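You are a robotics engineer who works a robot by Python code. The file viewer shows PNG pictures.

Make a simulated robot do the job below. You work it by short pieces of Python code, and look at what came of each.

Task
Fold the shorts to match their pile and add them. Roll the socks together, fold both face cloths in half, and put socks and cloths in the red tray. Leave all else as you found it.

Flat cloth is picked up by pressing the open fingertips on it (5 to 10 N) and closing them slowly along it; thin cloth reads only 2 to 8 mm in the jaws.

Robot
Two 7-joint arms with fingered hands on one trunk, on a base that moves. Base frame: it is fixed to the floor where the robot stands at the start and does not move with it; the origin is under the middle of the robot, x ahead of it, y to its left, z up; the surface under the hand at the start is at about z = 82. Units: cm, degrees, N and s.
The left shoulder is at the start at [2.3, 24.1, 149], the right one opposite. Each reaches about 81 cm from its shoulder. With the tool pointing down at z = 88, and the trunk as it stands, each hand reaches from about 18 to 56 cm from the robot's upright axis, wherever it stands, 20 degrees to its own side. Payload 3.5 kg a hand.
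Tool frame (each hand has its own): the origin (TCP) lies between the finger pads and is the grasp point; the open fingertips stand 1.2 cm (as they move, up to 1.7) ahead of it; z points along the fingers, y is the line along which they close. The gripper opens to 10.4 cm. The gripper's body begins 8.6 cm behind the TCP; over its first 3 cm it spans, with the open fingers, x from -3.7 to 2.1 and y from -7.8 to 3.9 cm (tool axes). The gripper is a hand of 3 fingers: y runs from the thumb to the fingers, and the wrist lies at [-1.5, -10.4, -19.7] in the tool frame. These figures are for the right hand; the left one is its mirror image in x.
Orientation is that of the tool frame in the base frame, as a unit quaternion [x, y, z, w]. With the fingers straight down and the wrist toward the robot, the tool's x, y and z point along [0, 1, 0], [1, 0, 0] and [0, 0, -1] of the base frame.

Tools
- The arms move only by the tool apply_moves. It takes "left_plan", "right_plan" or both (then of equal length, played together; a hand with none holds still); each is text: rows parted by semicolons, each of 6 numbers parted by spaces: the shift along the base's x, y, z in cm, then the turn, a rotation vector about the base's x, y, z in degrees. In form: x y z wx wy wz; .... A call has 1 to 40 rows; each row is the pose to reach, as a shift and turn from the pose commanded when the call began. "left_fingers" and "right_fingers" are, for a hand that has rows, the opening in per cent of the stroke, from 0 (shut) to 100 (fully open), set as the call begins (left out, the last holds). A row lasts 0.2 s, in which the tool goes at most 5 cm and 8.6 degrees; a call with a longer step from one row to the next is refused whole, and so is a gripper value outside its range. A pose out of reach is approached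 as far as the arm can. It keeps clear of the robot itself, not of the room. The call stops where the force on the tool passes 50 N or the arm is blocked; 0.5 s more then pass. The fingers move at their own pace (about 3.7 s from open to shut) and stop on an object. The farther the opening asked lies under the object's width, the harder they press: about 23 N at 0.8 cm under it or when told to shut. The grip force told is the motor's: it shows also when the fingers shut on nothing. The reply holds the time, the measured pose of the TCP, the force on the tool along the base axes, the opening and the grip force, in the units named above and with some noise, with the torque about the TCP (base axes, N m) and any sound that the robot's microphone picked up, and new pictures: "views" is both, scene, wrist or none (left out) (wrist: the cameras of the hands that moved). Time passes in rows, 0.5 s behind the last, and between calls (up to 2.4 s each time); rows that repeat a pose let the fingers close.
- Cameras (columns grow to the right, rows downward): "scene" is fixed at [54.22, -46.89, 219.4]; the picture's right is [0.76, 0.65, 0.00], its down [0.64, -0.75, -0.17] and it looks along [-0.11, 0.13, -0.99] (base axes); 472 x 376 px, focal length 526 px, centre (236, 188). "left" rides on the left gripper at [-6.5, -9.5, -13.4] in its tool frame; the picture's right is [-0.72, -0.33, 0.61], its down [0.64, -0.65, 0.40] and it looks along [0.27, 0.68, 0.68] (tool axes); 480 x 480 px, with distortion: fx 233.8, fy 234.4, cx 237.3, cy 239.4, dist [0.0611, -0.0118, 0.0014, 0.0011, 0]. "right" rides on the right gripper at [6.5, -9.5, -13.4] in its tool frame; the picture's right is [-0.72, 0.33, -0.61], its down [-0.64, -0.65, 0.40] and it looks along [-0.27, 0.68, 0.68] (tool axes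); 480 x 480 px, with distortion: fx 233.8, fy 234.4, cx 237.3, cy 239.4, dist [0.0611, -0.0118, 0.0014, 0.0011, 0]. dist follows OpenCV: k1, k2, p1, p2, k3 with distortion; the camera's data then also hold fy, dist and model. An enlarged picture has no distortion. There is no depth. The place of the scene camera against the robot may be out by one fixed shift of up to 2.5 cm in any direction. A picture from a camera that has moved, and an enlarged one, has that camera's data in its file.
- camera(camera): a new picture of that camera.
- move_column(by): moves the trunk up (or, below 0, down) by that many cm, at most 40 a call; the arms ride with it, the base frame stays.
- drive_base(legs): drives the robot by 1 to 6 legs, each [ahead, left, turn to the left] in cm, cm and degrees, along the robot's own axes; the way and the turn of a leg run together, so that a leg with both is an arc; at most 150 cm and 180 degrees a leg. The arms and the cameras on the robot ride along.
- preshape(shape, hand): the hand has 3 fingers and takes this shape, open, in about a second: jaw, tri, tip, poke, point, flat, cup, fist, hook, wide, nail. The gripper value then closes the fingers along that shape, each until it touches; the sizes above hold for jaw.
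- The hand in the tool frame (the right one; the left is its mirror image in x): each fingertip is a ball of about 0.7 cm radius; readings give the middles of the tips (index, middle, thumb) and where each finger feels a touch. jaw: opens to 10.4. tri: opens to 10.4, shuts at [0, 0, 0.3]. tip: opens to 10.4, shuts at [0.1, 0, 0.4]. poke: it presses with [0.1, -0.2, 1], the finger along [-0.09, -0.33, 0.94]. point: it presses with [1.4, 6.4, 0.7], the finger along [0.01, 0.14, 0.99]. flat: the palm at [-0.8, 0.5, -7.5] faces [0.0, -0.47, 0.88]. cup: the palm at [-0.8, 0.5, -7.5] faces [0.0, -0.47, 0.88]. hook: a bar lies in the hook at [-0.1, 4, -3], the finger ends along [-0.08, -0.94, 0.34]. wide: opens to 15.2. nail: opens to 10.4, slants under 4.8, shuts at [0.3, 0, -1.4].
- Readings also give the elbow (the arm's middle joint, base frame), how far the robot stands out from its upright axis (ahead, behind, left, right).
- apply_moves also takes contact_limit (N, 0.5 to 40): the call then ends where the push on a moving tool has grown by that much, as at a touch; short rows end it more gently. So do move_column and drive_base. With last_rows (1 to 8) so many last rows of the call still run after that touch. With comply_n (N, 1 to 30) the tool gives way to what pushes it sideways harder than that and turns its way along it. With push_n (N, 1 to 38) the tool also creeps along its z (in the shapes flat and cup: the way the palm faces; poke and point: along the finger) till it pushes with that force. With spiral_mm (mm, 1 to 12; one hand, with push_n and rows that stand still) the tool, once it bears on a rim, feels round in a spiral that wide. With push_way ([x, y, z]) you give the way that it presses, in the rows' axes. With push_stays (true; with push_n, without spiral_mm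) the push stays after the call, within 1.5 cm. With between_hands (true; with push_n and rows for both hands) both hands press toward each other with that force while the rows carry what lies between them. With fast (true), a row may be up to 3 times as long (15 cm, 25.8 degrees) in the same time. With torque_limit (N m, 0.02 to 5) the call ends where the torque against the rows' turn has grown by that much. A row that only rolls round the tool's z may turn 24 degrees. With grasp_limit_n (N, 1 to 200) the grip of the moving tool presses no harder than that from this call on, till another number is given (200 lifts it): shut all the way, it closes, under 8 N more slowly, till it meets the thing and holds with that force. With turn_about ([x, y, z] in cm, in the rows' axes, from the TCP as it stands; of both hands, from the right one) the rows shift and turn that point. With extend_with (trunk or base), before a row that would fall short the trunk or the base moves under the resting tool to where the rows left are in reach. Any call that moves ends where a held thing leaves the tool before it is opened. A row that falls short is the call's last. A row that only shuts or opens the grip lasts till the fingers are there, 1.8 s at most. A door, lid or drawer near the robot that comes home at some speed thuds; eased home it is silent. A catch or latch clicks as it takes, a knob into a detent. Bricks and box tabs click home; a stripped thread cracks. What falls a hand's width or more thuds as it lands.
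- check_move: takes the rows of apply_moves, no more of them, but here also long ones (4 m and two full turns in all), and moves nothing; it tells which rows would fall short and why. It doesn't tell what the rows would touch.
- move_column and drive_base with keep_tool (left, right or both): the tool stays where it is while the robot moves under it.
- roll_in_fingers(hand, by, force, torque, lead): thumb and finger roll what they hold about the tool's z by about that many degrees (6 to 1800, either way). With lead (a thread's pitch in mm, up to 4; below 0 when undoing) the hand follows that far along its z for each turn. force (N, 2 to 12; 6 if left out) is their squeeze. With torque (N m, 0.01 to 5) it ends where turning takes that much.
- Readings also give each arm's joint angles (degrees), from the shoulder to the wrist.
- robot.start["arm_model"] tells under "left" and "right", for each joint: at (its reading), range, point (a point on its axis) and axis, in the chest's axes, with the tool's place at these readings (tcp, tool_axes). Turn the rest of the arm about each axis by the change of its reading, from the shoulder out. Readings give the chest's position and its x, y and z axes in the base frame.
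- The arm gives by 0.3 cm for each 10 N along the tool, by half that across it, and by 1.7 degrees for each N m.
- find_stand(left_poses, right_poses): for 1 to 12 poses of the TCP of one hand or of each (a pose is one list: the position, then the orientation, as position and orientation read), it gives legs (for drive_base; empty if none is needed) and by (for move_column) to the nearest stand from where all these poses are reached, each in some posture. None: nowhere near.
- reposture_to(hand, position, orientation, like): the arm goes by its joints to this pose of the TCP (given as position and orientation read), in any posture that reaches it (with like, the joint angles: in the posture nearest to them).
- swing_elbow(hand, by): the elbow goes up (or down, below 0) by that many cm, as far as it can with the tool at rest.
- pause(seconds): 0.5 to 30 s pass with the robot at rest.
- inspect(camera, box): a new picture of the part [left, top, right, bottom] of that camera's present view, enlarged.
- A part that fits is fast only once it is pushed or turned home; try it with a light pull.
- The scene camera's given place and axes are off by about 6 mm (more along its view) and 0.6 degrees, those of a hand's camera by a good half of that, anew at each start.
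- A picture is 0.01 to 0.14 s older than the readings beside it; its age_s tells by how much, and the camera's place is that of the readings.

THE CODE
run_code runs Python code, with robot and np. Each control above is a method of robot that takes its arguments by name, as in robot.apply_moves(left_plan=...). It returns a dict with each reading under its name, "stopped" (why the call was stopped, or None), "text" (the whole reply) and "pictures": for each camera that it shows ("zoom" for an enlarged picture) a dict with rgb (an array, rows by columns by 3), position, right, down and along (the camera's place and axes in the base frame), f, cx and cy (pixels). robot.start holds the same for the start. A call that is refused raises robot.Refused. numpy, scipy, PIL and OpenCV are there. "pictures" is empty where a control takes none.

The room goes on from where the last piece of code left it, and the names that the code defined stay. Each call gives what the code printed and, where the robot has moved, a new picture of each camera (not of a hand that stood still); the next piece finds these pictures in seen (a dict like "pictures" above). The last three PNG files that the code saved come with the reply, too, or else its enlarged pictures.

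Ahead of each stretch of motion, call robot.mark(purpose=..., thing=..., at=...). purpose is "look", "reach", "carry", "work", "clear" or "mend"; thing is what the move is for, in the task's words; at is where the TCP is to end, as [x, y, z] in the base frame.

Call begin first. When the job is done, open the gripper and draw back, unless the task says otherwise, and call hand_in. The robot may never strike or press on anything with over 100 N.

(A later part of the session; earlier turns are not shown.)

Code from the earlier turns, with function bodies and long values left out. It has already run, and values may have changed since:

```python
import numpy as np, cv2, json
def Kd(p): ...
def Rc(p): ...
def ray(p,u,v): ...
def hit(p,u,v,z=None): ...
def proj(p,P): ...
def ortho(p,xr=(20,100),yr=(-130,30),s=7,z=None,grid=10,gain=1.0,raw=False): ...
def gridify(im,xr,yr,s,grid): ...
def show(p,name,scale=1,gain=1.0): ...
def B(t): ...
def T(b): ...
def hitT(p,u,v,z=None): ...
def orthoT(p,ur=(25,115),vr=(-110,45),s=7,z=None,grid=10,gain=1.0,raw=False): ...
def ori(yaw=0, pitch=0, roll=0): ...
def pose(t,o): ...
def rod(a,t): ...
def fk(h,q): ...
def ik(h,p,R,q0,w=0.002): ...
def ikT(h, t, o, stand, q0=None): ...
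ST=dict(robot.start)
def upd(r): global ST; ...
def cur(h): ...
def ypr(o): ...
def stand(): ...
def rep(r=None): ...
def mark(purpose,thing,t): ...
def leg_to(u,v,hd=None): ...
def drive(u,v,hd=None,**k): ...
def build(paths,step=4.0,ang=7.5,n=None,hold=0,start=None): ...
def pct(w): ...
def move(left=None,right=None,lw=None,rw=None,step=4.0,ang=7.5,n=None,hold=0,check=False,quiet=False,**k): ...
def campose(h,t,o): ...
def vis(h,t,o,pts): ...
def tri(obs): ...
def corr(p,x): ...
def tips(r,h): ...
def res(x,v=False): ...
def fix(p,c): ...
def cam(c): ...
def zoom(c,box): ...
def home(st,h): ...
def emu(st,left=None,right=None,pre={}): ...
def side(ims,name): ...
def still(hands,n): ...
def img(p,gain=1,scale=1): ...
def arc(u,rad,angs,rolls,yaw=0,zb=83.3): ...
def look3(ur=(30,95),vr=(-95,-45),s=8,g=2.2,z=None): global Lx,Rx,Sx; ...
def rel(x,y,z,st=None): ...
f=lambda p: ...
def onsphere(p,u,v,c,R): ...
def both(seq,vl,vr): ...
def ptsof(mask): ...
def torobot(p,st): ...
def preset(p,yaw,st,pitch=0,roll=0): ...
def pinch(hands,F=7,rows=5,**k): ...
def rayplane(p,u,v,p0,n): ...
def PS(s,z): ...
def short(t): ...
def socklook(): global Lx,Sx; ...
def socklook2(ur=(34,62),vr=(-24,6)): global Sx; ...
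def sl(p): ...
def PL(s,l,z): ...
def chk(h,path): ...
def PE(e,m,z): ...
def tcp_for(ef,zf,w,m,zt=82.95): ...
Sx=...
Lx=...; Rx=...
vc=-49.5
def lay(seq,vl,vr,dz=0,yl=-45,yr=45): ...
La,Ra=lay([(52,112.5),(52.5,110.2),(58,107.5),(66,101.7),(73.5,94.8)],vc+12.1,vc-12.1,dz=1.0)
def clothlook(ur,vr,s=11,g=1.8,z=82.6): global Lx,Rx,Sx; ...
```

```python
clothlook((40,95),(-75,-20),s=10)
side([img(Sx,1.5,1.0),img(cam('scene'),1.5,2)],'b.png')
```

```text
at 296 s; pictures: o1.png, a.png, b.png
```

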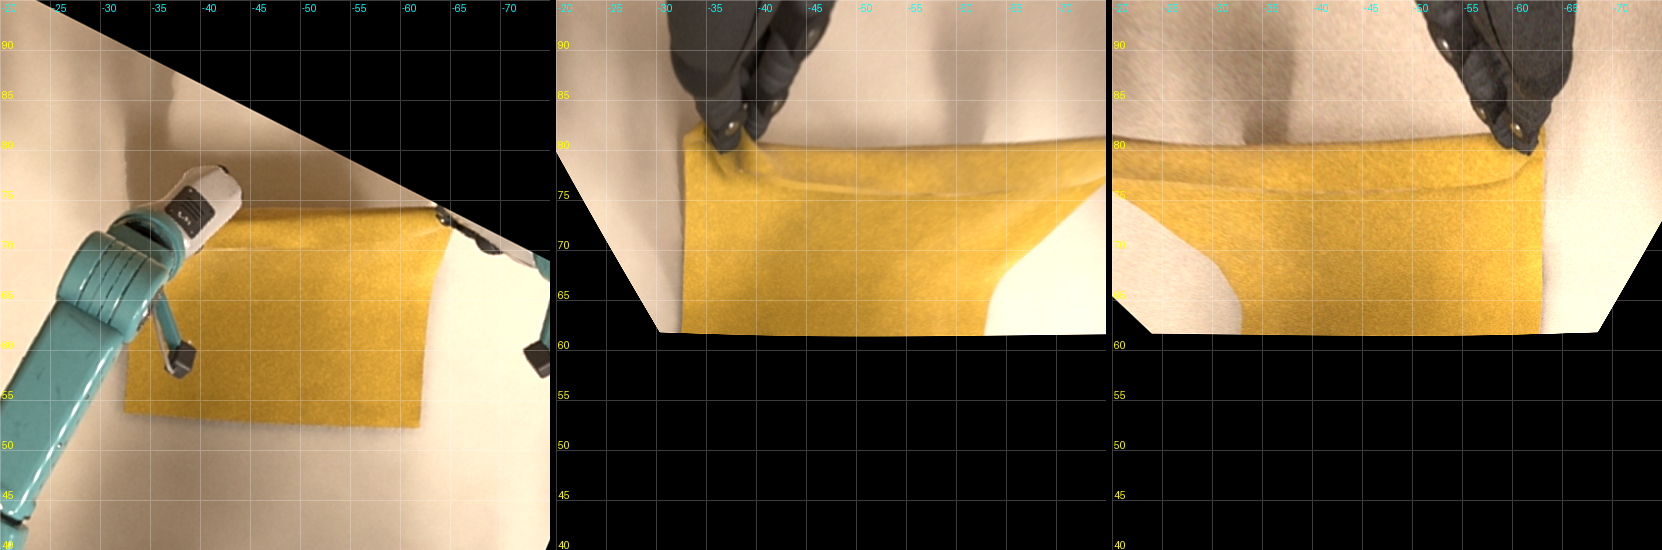

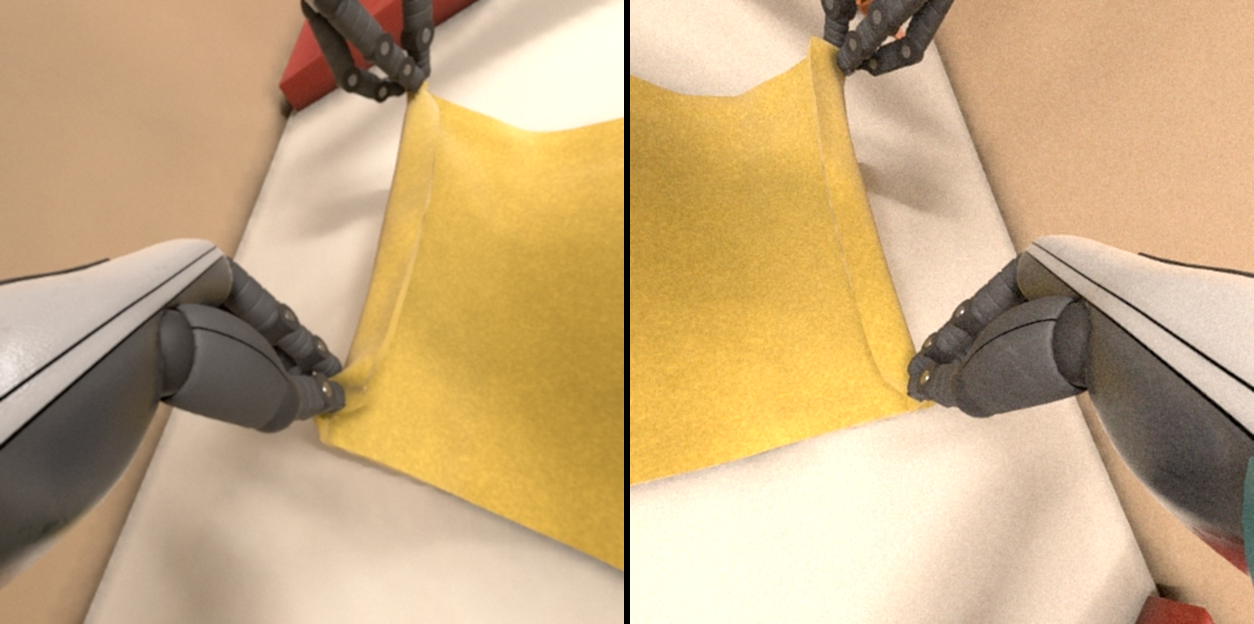

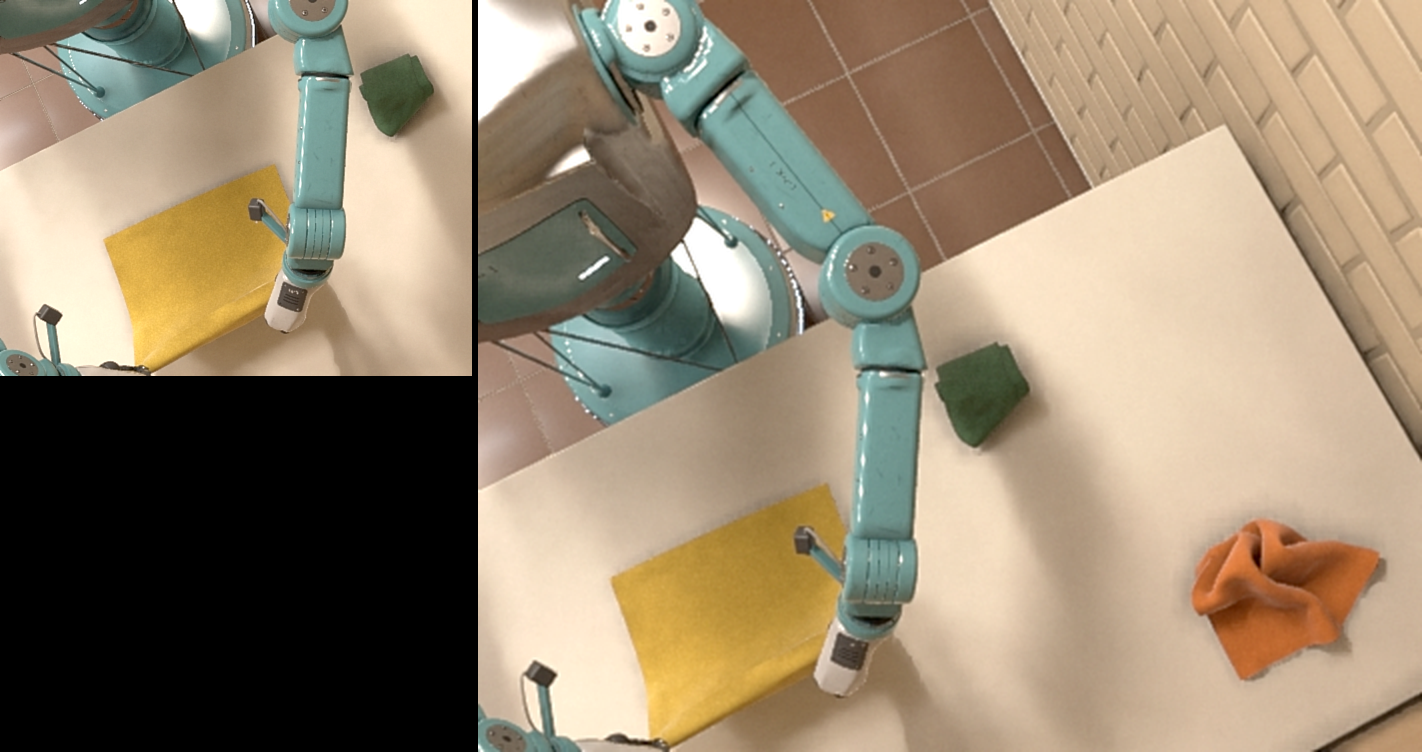

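```python
mark('work','yellow face cloth',[57,-48,85.5])
L_=[([u,v,z],ori(-45)) for u,v,z in [(70,-37.1,95.3),(64.5,-36.6,92),(60,-36.2,88),(58,-36,85.8)]]
R_=[([u,v,z],ori(45)) for u,v,z in [(69.6,-61.3,94.6),(63.3,-60.8,91.6),(58.4,-60.4,87.8),(56.1,-60.2,85.6)]]
r=move(left=L_,right=R_,check=True)
if 'every row is in reach' in r['text']:
    move(left=L_,right=R_,step=2.5)
    clothlook((40,80),(-70,-25),s=12)
```

```text
rows 6 every row is in reach
left fingertips at the last pose, as now bent (base frame): [[39.1, -56.1, 85.4], [40.6, -55.4, 85.5], [39.2, -54.6, 85.4]]
right fingertips at the last pose, as now bent (base frame): [[28.3, -76.7, 85.2], [29.5, -78.0, 85.1], [27.9, -77.4, 85.1]]
stopped: None t 298.4 {"left joints allow a turn about the tool's z of": [110.0, -190.0], "right joints allow a turn about the tool's z of": [90.0, -170.0]}
l [ 58.01 -36.1   85.82] ypr [-45.    0.3   0.2] F [ 0.2 -0.   0.1] w 0.0 g 23.1 elb [ 35.  -6. 113.] q [73, 44, -90, 99, 58, -41, 19]
r [ 56.09 -60.19  85.54] ypr [45.1  0.5 -0.1] F [ 0.1 -0.4 -1.1] w 0.0 g 23.1 elb [ 32. -90. 106.] q [52, 40, -64, 104, 49, -55, 13]
stand [ 7.500e+00 -4.950e+01  1.000e-01  1.225e+02]
at 298 s; pictures: scene, right, left, o1.png, a.png
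```

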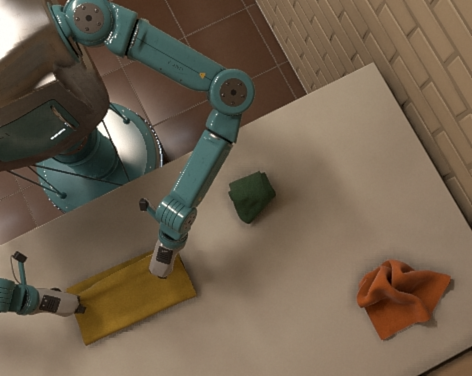

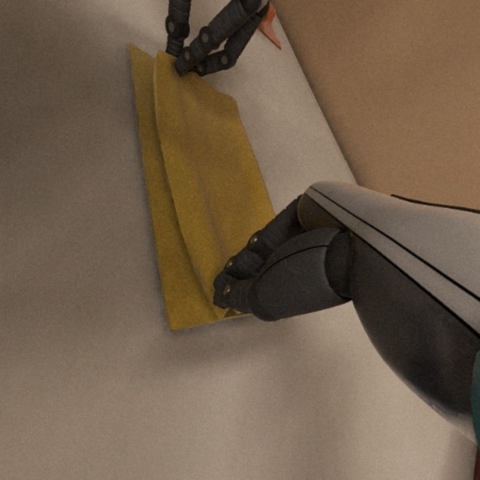

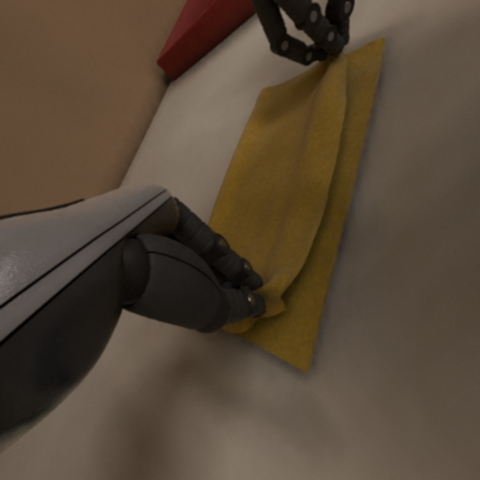

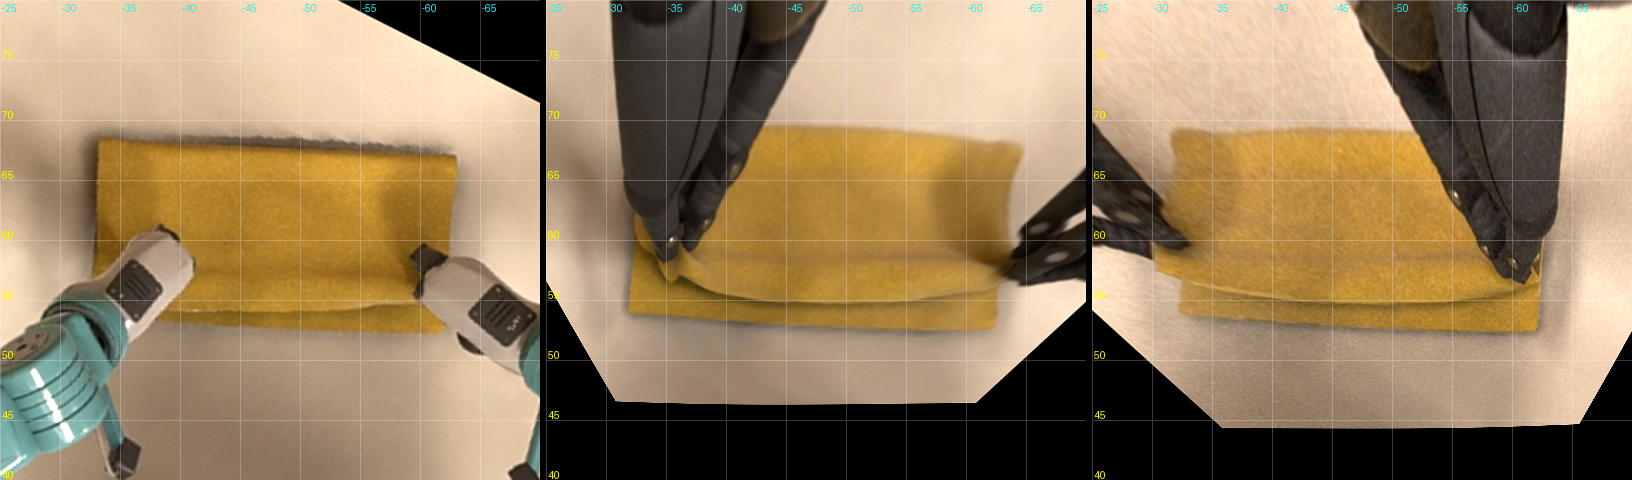

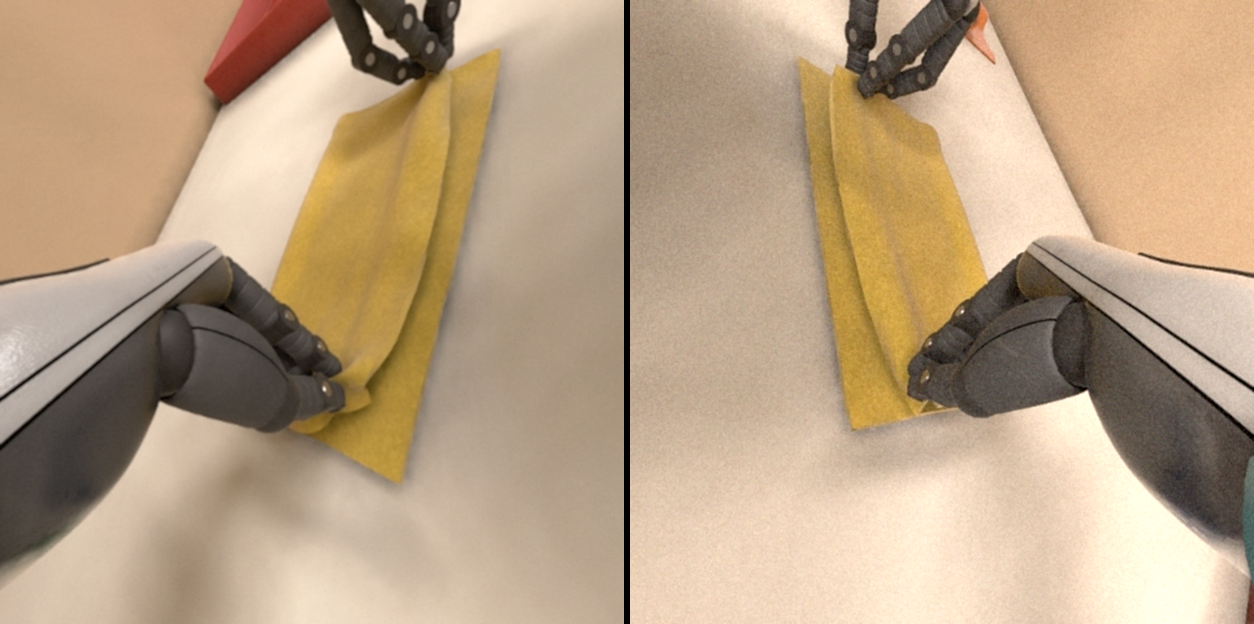

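```python
mark('work','yellow face cloth',[56,-48,84.2])
move(left=[([56.9,-36.0,84.25],ori(-45))],right=[([55.0,-60.2,84.2],ori(45))],step=1.2)
mark('clear','yellow face cloth',[56,-48,89])
r=upd(robot.apply_moves(**still(['left','right'],3),left_fingers=pct(3.6),right_fingers=pct(3.2))); rep(r)
clothlook((40,80),(-70,-25),s=12)
```

```text
stopped: None t 299.5 {"left joints allow a turn about the tool's z of": [120.0, -170.0], "right joints allow a turn about the tool's z of": [110.0, -170.0]}
l [ 56.92 -35.98  84.25] ypr [-45.   -0.2   0. ] F [ 0.4 -0.3  0.8] w 0.0 g 23.2 elb [ 34.  -6. 112.] q [71, 44, -90, 100, 56, -40, 20]
r [ 54.99 -60.22  84.22] ypr [44.9 -0.2 -0.1] F [ 0.6 -0.2  0.3] w 0.0 g 23.1 elb [ 31. -91. 105.] q [50, 40, -65, 104, 47, -55, 14]
stand [ 7.500e+00 -4.950e+01  1.000e-01  1.225e+02]
stopped: None t 301.6 {'left_mean force': [0.12, -0.22, 0.37], 'right_mean force': [0.4, -0.33, -0.34], "left joints allow a turn about the tool's z of": [120.0, -170.0], "right joints allow a turn about the tool's z of": [110.0, -170.0]}
l [ 56.93 -35.98  84.25] ypr [-45.   -0.2   0. ] F [ 0.2 -0.2  0.2] w 3.53 g 0.1 elb [ 34.  -6. 112.] q [71, 44, -90, 100, 56, -40, 20]
r [ 54.98 -60.22  84.23] ypr [45.  -0.2 -0.1] F [ 0.7  0.1 -0.5] w 3.1 g 0.0 elb [ 31. -91. 105.] q [50, 40, -65, 104, 47, -55, 14]
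stand [ 7.500e+00 -4.950e+01  1.000e-01  1.225e+02]
at 302 s; pictures: scene, right, left, o1.png, a.png
```

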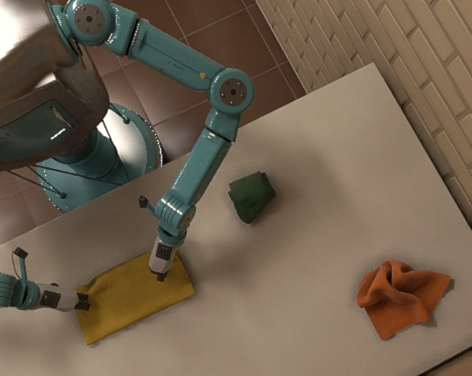

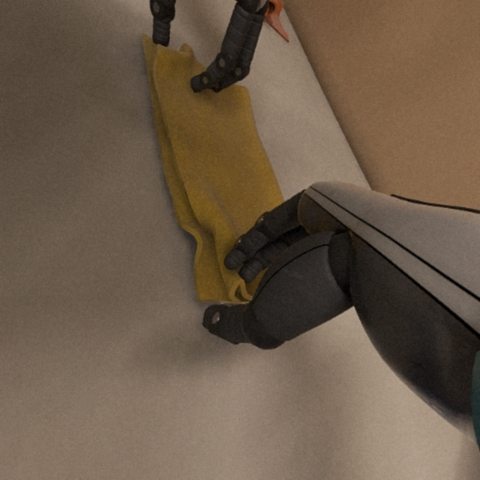

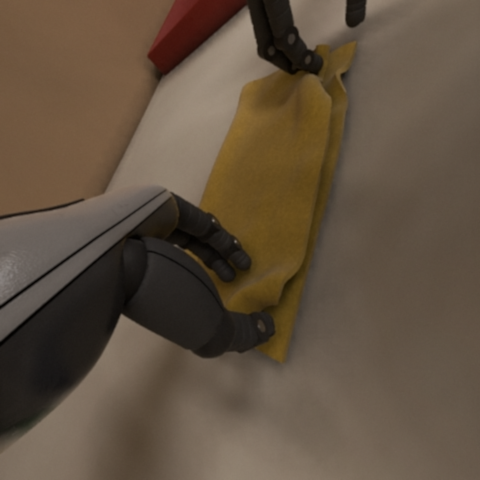

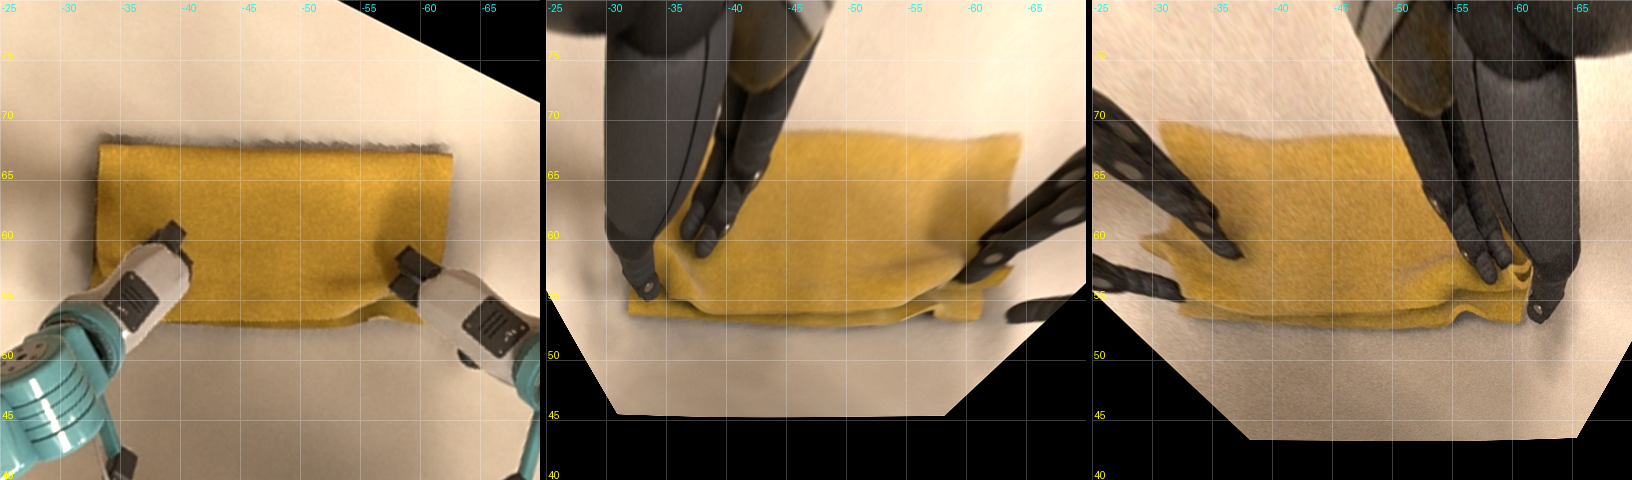

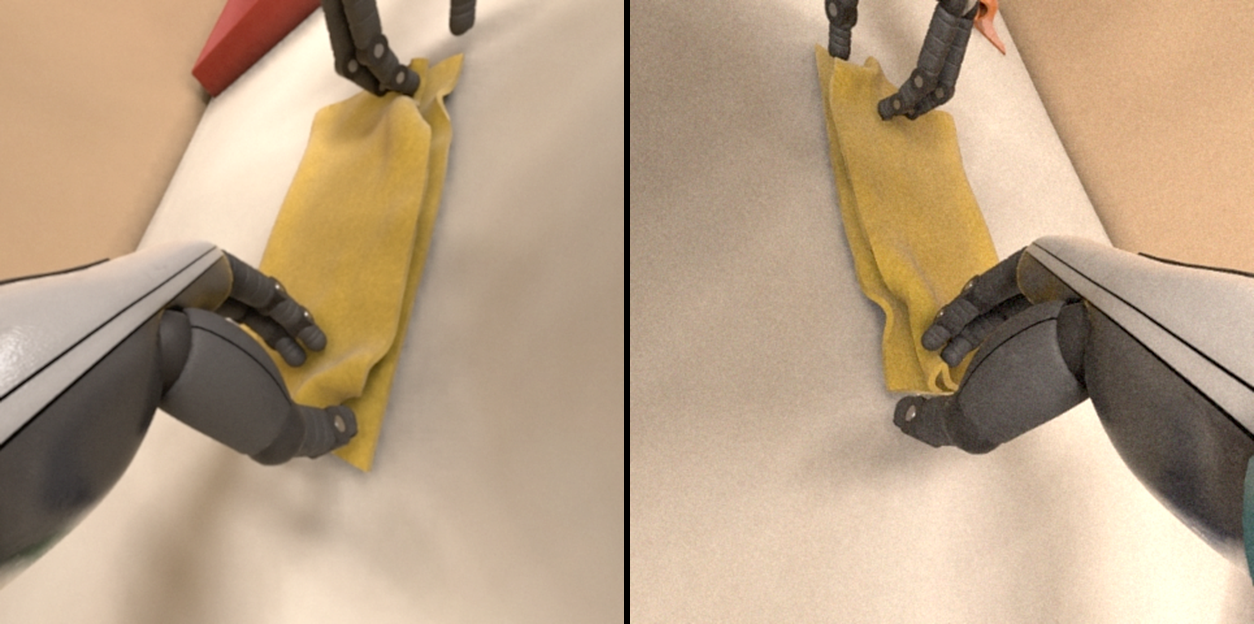

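```python
mark('clear','yellow face cloth',[53,-48,92])
move(left=[([55.3,-34.4,84.3],ori(-45)),([54.0,-33.1,85.2],ori(-45)),([53,-32,92],ori(-45))],
     right=[([53.3,-61.9,84.25],ori(45)),([52.2,-63.0,85.2],ori(45)),([51.5,-64,92],ori(45))],step=1.3)
clothlook((40,80),(-70,-25),s=12)
```

```text
stopped: None t 303.9 {"left joints allow a turn about the tool's z of": [190.0, -140.0], "right joints allow a turn about the tool's z of": [70.0, -190.0]}
l [ 53.   -31.94  91.98] ypr [-45.    0.   -0.4] F [-0.2  0.  -0.4] w 3.53 g 0.1 elb [ 30.  -1. 116.] q [76, 58, -86, 117, 63, -47, 20]
r [ 51.5  -64.08  91.94] ypr [44.9 -0.3 -0.1] F [ 0.4  0.3 -0.7] w 3.14 g 0.0 elb [ 30. -95. 110.] q [54, 52, -61, 121, 54, -62, 18]
stand [ 7.500e+00 -4.950e+01  1.000e-01  1.226e+02]
at 304 s; pictures: scene, right, left, o1.png, a.png
```

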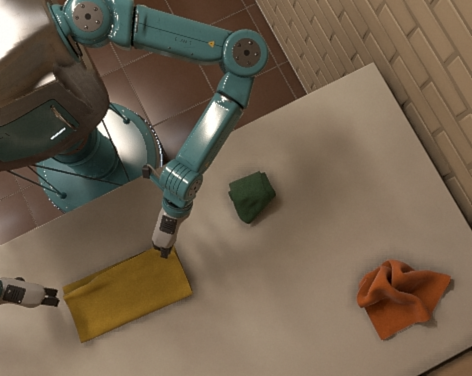

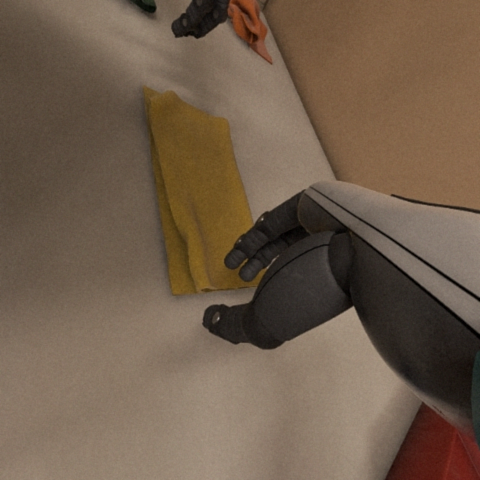

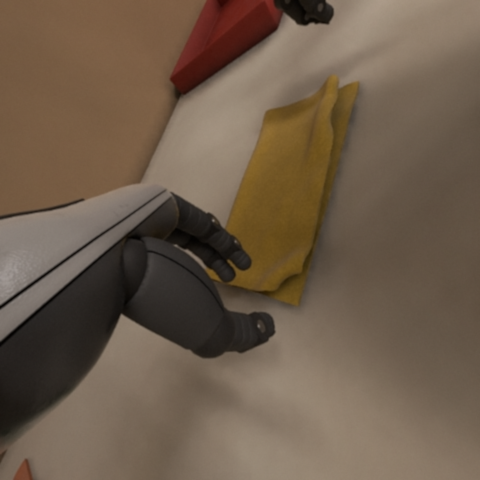

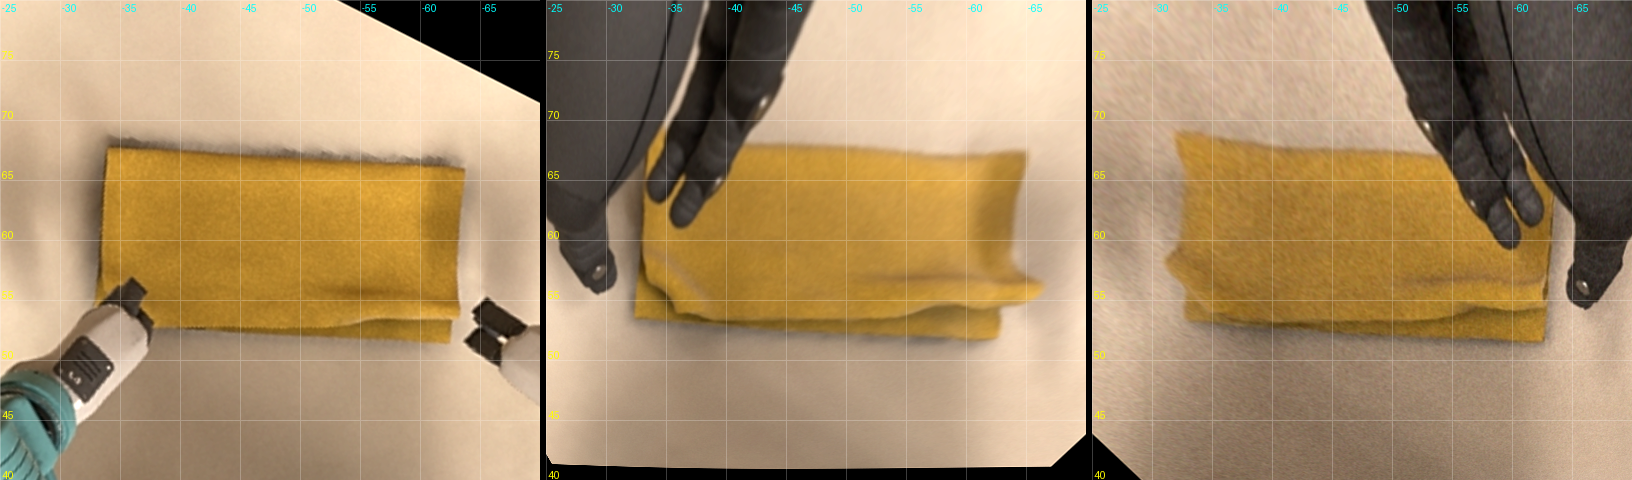

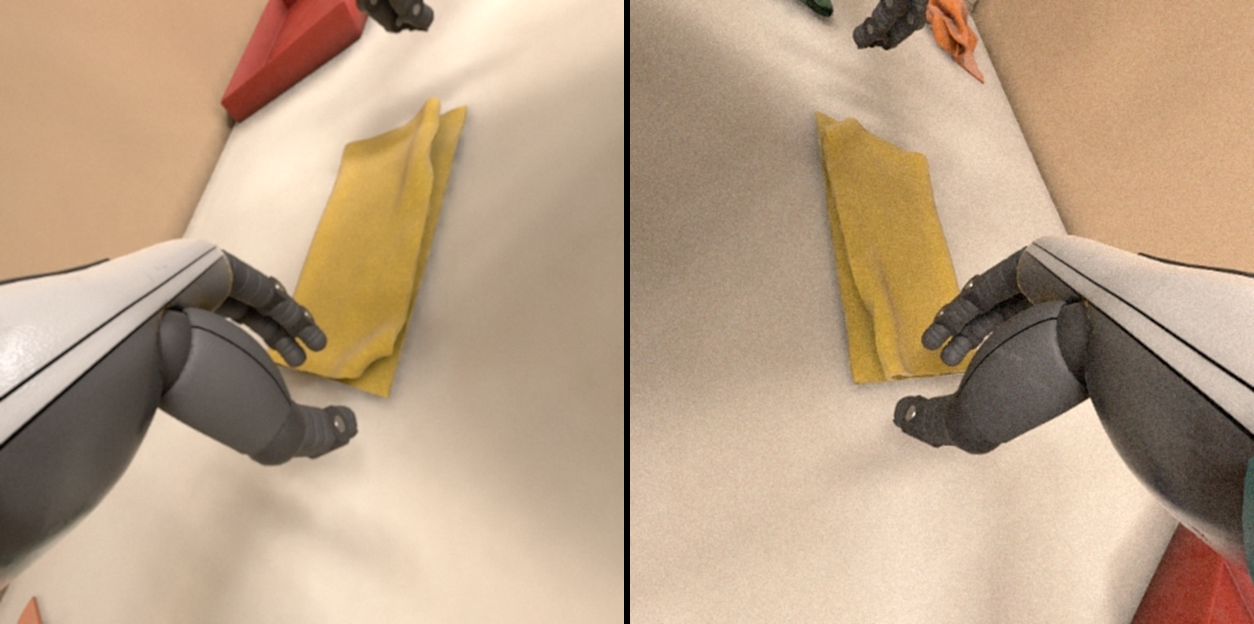

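```python
a=zoom('right',[150,230,250,330]); b=zoom('left',[230,230,330,330]); c=zoom('left',[290,50,390,150]); d=zoom('right',[120,60,220,160])
side([img(x,2.0,1.0) for x in (a,c,b,d)],'a.png')
e=zoom('scene',[50,230,210,358]); side([img(e,1.6,2.0)],'b.png')
```

```text
at 304 s; pictures: a.png, b.png
```

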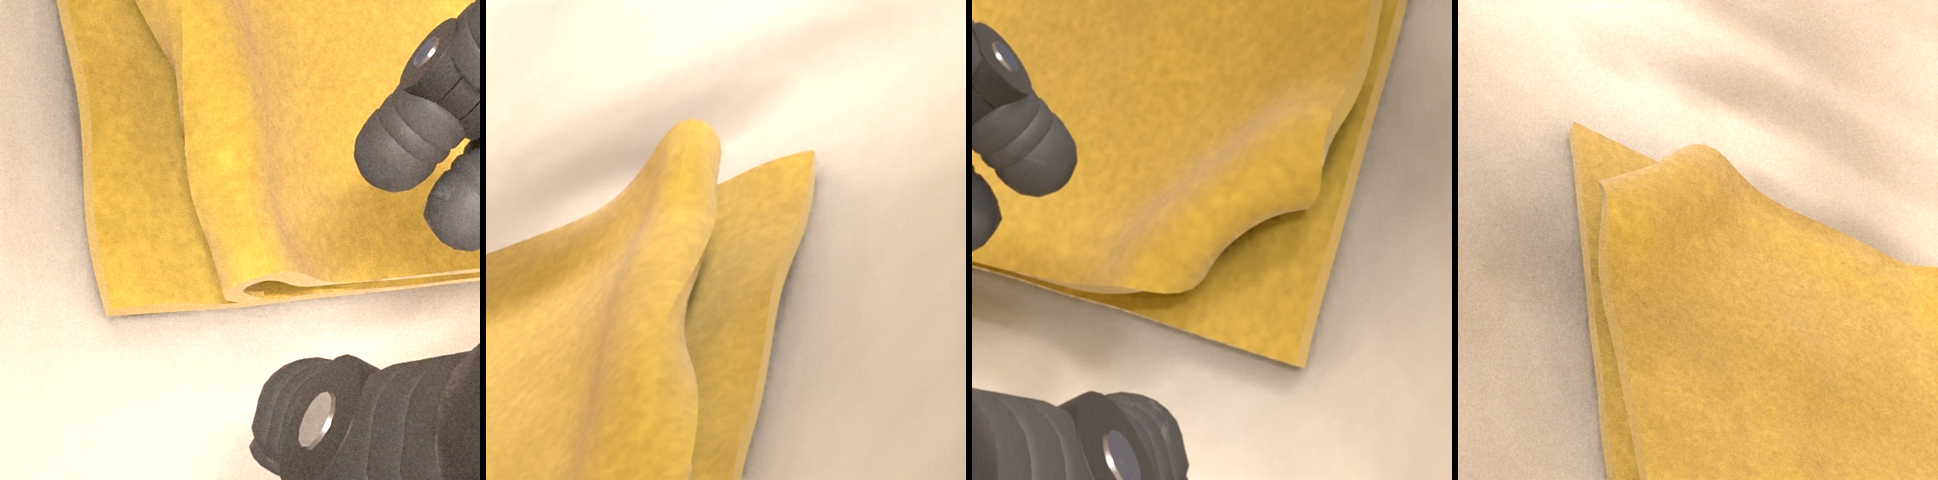

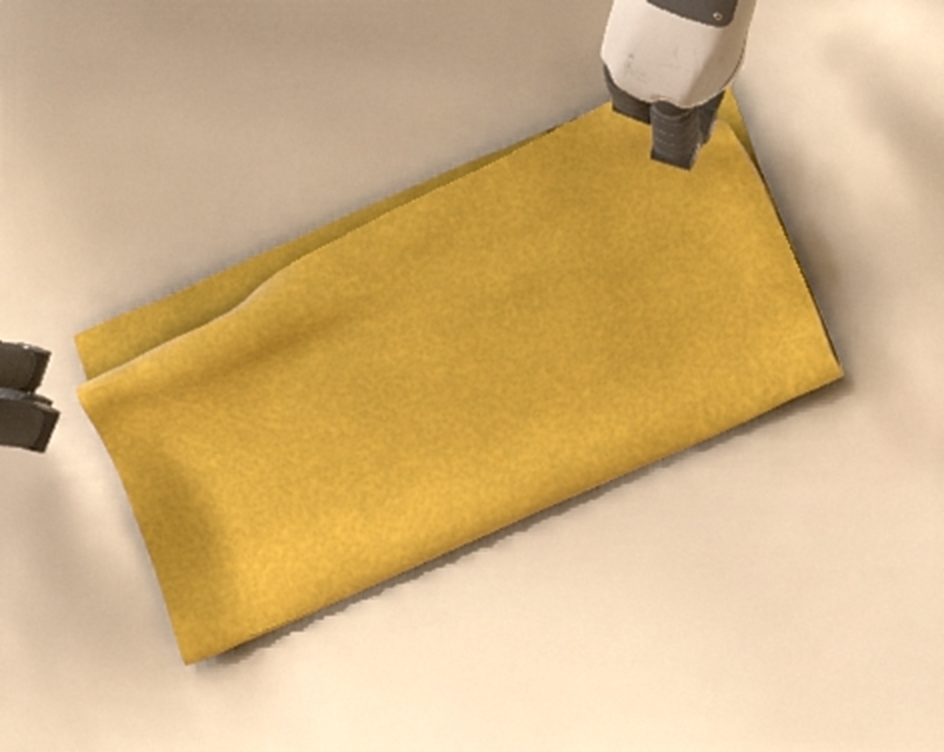

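```python
So=zoom('scene',[345,245,465,350])
side([img(So,1.7,2.0),orthoT(So,ur=(74,106),vr=(-3,31),s=24,gain=1.7,grid=2,z=83.5)],'a.png')
d=zoom('right',[200,0,290,80]); side([img(d,2,1.5)],'b.png')
```

```text
at 304 s; pictures: a.png, b.png
```

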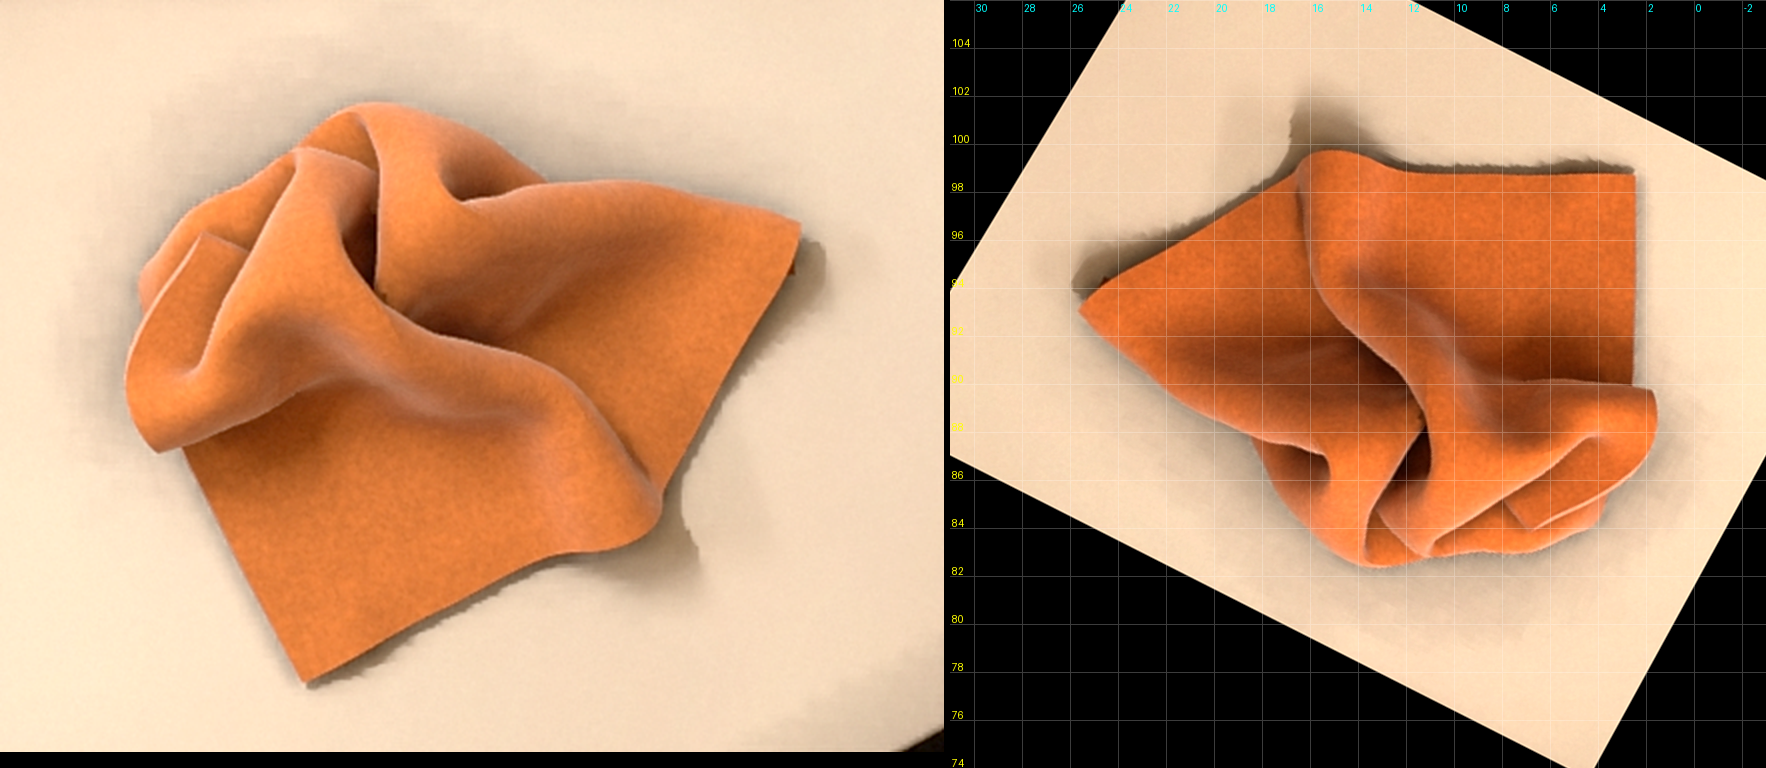

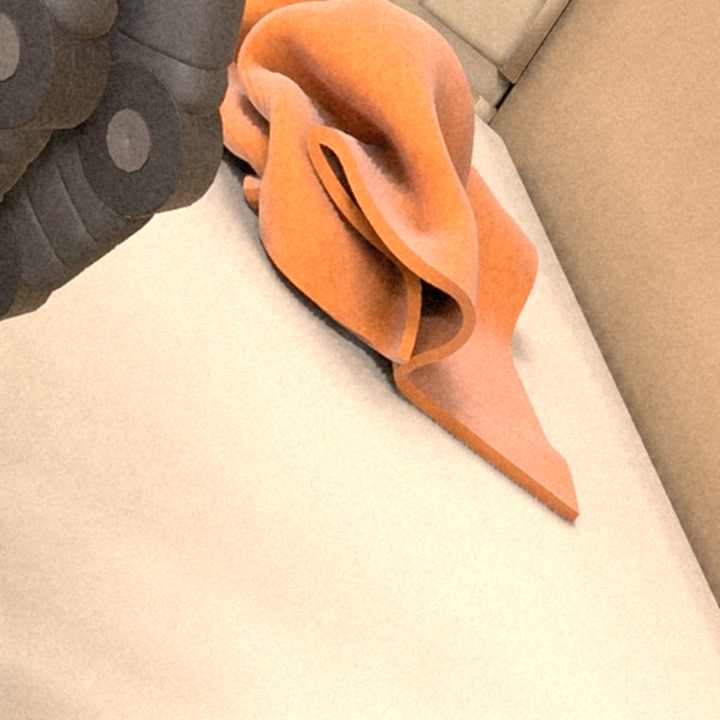

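```python
def P7(p,o): return [*[float(x) for x in B(p)],*[float(x) for x in o.as_quat()]]
def fs(l=None,r=None):
    k={}
    if l: k['left_poses']=[P7(*x) for x in l]
    if r: k['right_poses']=[P7(*x) for x in r]
    a=robot.find_stand(**k)
    su,sv,sh,sz=stand(); x=np.array([su,sv]);h=np.radians(sh)
    for lg in (a.get('legs') or []):
        th=np.radians(lg[2]); d=np.array(lg[:2],float)
        if abs(th)>1e-4: d=(np.array([[np.sin(th),-(1-np.cos(th))],[1-np.cos(th),np.sin(th)]])/th)@d
        x=x+np.array([[np.cos(h),-np.sin(h)],[np.sin(h),np.cos(h)]])@d; h+=th
    print(a['text'][:200],'=>',x.round(1),round(np.degrees(h),1),a.get('by'))
for pit in (0,20,35,50):
    fs([([92.7,23,83.6],ori(15,pit))],[([97,4.3,83.6],ori(15,pit))])
for pit in (0,20,35):
    fs(None,[([97,4.3,83.6],ori(15,pit))])
```

```text
legs: None
by: None => [  7.5 -49.5] 0.1 None
legs: None
by: None => [  7.5 -49.5] 0.1 None
legs: None
by: None => [  7.5 -49.5] 0.1 None
legs: None
by: None => [  7.5 -49.5] 0.1 None
legs: [[15.0, 30.0, 0.0], [0.0, 0.0, 60.0]]
by: -10.0 => [ 22.4 -19.5] 60.1 -10.0
legs: [[15.0, 22.5, 0.0], [0.0, 0.0, 60.0]]
by: -10.0 => [ 22.5 -27. ] 60.1 -10.0
legs: [[15.0, 22.5, 0.0], [0.0, 0.0, 60.0]]
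by: -10.0 => [ 22.5 -27. ] 60.1 -10.0
at 304 s; pictures: scene
```

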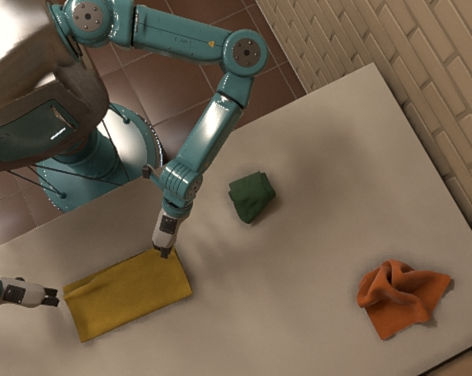

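```python
for st in [(14,-22,35,122.5),(14,-22,45,122.5),(14,-15,40,122.5),(14,-15,50,122.5),(14,-10,45,122.5),(14,-15,50,114)]:
    out=[]
    for yaw,pit in((15,0),(15,15),(15,25),(0,15),(0,25)):
        t=emu(st,right=[home(st,'right'),([90,0,95],ori(yaw,pit)),([96.5,4.6,83.4],ori(yaw,pit))])
        out.append(short(t))
    print(st,out)
print(robot.start['text'][:1500])
```

```text
(14, -22, 35, 122.5) ['r2:the arm i:0.9/0.0', 'r3:the arm i:10.1/0.0', 'r3:the arm i:8.2/0.0', 'r3:the arm i:12.3/0.0', 'r3:the arm i:10.8/0.0']
(14, -22, 45, 122.5) ['r3:the arm i:9.4/0.0', 'r3:the arm i:5.0/0.0', 'r3:the arm i:3.5/0.0', 'r3:the arm i:7.0/0.0', 'r3:the arm i:5.8/0.0']
(14, -15, 40, 122.5) ['r3:the arm i:7.1/0.0', 'r3:the arm i:2.8/0.0', 'r3:the arm i:1.4/0.0', 'r3:the arm i:4.3/0.0', 'r3:the arm i:3.2/0.0']
(14, -15, 50, 122.5) ['r3:the arm i:2.4/0.0', 'ok', 'ok', 'ok', 'ok']
(14, -10, 45, 122.5) ['r3:the arm i:2.0/0.0', 'ok', 'ok', 'ok', 'ok']
(14, -15, 50, 114) ['ok', 'ok', 'ok', 'ok', 'ok']
time_s: 0.0
left_position: [28.32, -2.03, 102.0]
left_orientation: [0.707, 0.707, 0.0, 0.0]
left_ft_force: [0.0, 0.0, 0.0]
left_ft_torque: [0.0, 0.0, 0.0]
left_grip_width: 10.36
left_grasp_force: 0.1
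left_shape: jaw
left_fingertips: [[-0.6, 5.8, 0.31], [1.03, 5.84, 0.43], [0.04, -5.92, 0.12]]
left_joint angles: [0.5, 3.6, -59.3, 105.1, -29.7, -82.5, 58.4]
left_elbow: [3.8, 23.5, 118.7]
right_position: [28.18, -36.36, 103.19]
right_orientation: [0.706, 0.708, 0.001, 0.001]
right_ft_force: [0.0, 0.0, 0.0]
right_ft_torque: [0.0, 0.0, 0.0]
right_grip_width: 10.36
right_grasp_force: 0.0
right_shape: jaw
right_fingertips: [[0.55, 5.73, 0.36], [-1.15, 5.9, 0.41], [0.0, -5.81, 0.16]]
right_joint angles: [-35.4, 36.6, 8.0, 121.7, 24.2, -48.6, 16.8]
right_elbow: [-9.5, -42.4, 127.9]
trunk travel left (down, up): [-58.4, 17.0]
robot x, y, heading: [-0.4, 0.19, 0.0]
stands out: [36.0, 24.0, 31.0, 49.0]
chest position: [0.26, -0.0, 148.99]
chest axes: [[1.0, 0.0, -0.0072], [0.0, 1.0, 0.0], [0.0072, 0.0, 1.0]]
at 304 s; pictures: scene
```

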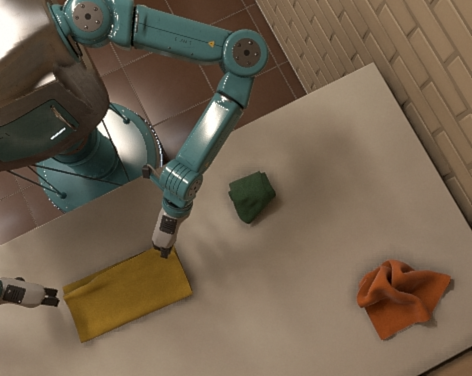

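```python
for u in (80,84,87,90,93):
    print(u,end=' '); fs([([u,-36,83.6],ori(0))],[([u,-62,83.6],ori(0))])
for u in (92,100,104,108):
    print(u,end=' '); fs(None,[([u,-40,83.6],ori(0))])
for st in [(17,-15,50,122.5),(18,-15,45,122.5),(16,-12,50,122.5),(16,-15,55,122.5),(18,-17,50,122.5),(20,-18,45,122.5),(20,-15,40,122.5)]:
    out=[]
    for yaw,pit in((20,0),(10,0),(0,0),(0,4)):
        t=emu(st,right=[home(st,'right'),([90,0,95],ori(yaw,pit)),([96.5,4.6,83.2],ori(yaw,pit))])
        out.append(short(t))
    print(st,out)
```

```text
80 legs: [[15.0, 0.0, 0.0]]
by: 0.0 => [ 22.5 -49.5] 0.1 0.0
84 legs: [[15.0, 0.0, 0.0]]
by: 0.0 => [ 22.5 -49.5] 0.1 0.0
87 legs: [[15.0, 0.0, 0.0]]
by: 0.0 => [ 22.5 -49.5] 0.1 0.0
90 legs: None
by: None => [  7.5 -49.5] 0.1 None
93 legs: None
by: None => [  7.5 -49.5] 0.1 None
92 legs: [[15.0, 22.5, 0.0], [0.0, 0.0, 30.0]]
by: 0.0 => [ 22.5 -27. ] 30.1 0.0
100 legs: [[15.0, 0.0, 0.0], [0.0, 0.0, 60.0]]
by: -10.0 => [ 22.5 -49.5] 60.1 -10.0
104 legs: [[15.0, 7.5, 0.0], [0.0, 0.0, 60.0]]
by: -10.0 => [ 22.5 -42. ] 60.1 -10.0
108 legs: [[15.0, 7.5, 0.0], [0.0, 0.0, 60.0]]
by: -10.0 => [ 22.5 -42. ] 60.1 -10.0
(17, -15, 50, 122.5) ['ok', 'ok', 'ok', 'ok']
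(18, -15, 45, 122.5) ['r3:the arm i:0.5/0.0', 'r3:the arm i:0.8/0.0', 'r3:the arm i:1.4/0.0', 'r3:the arm i:0.5/0.0']
(16, -12, 50, 122.5) ['ok', 'ok', 'ok', 'ok']
(16, -15, 55, 122.5) ['ok', 'ok', 'ok', 'ok']
(18, -17, 50, 122.5) ['ok', 'ok', 'r3:the arm i:0.5/0.0', 'ok']
(20, -18, 45, 122.5) ['r3:the arm i:0.3/0.0', 'r3:the arm i:0.7/0.0', 'r3:the arm i:1.5/0.0', 'r3:the arm i:0.5/0.0']
(20, -15, 40, 122.5) ['r3:the arm i:0.7/0.0', 'r3:the arm i:1.1/0.0', 'r3:the arm i:1.8/0.0', 'r3:the arm i:0.8/0.0']
at 304 s; pictures: scene
```

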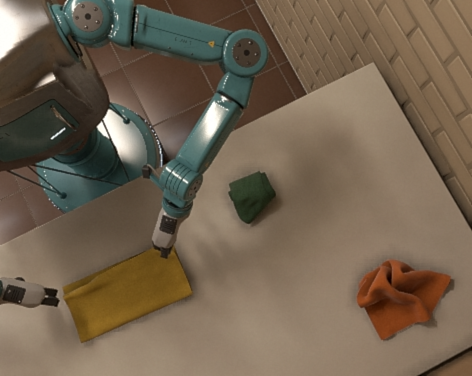

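```python
S1=(18,-16,53,122.5)
print(short(emu(S1,right=[home(S1,'right'),([90,0,95],ori(10)),([97.5,4.6,83.0],ori(10))])))
print(short(emu(S1,right=[home(S1,'right'),([96.5,4.6,83.4],ori(10)),([95.5,-3,87],ori(10)),([91,-15,89],ori(5)),([84,-25,90],ori(0)),([78,-30,91],ori(-5))])))
L_=[(rel(45,9,97),ori(0))]; R_=[(rel(48,-32,96),ori(-35))]
r=move(left=L_,right=R_,check=True)
if 'every row' in r['text']:
    mark('reach','orange face cloth',[96.5,4.6,84])
    move(left=L_,right=R_,lw=3.0,rw=3.0)
    for h in('left','right'):
        for nm,p in(('tcp',cur(h)[0]),('elbow',T(ST[h+'_elbow']))):
            q=torobot(p,stand()); print(h,nm,q.round(0),rel(q[0],q[1],q[2],S1).round(0))
    print(leg_to(*S1[:3]))
```

```text
ok
ok
rows 11 every row is in reach
left fingertips at the last pose, as now bent (base frame): [[34.9, -59.0, 96.6], [35.6, -57.5, 96.6], [30.4, -56.5, 96.7]]
right fingertips at the last pose, as now bent (base frame): [[21.6, -98.1, 95.6], [20.2, -99.1, 95.6], [18.6, -94.5, 95.7]]
stopped: None t 306.6 {"left joints allow a turn about the tool's z of": [240.0, -90.0], "right joints allow a turn about the tool's z of": [90.0, -240.0]}
l [ 52.46 -40.46  97.01] ypr [0.3 0.1 0.1] F [-0.1 -0.  -0.3] w 2.9 g 0.1 elb [ 39. -11. 114.] q [78, 32, -82, 124, 38, -95, 85]
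r [ 55.56 -81.45  96.07] ypr [-35.3   0.5   0.3] F [ 0.3  0.6 -0.2] w 3.0 g 0.2 elb [ 28. -97. 111.] q [51, 57, -49, 121, 32, -99, 82]
stand [  7.5 -49.5   0.2 122.6]
left tcp [45.  9. 97.] [38. 25. 97.]
left elbow [ 31.  38. 114.] [  6.  32. 114.]
right tcp [ 48. -32.  96.] [72.  3. 96.]
right elbow [ 20. -48. 111.] [ 68. -29. 111.]
[25.29, 26.21, 52.8]
at 307 s; pictures: scene, right, left
```

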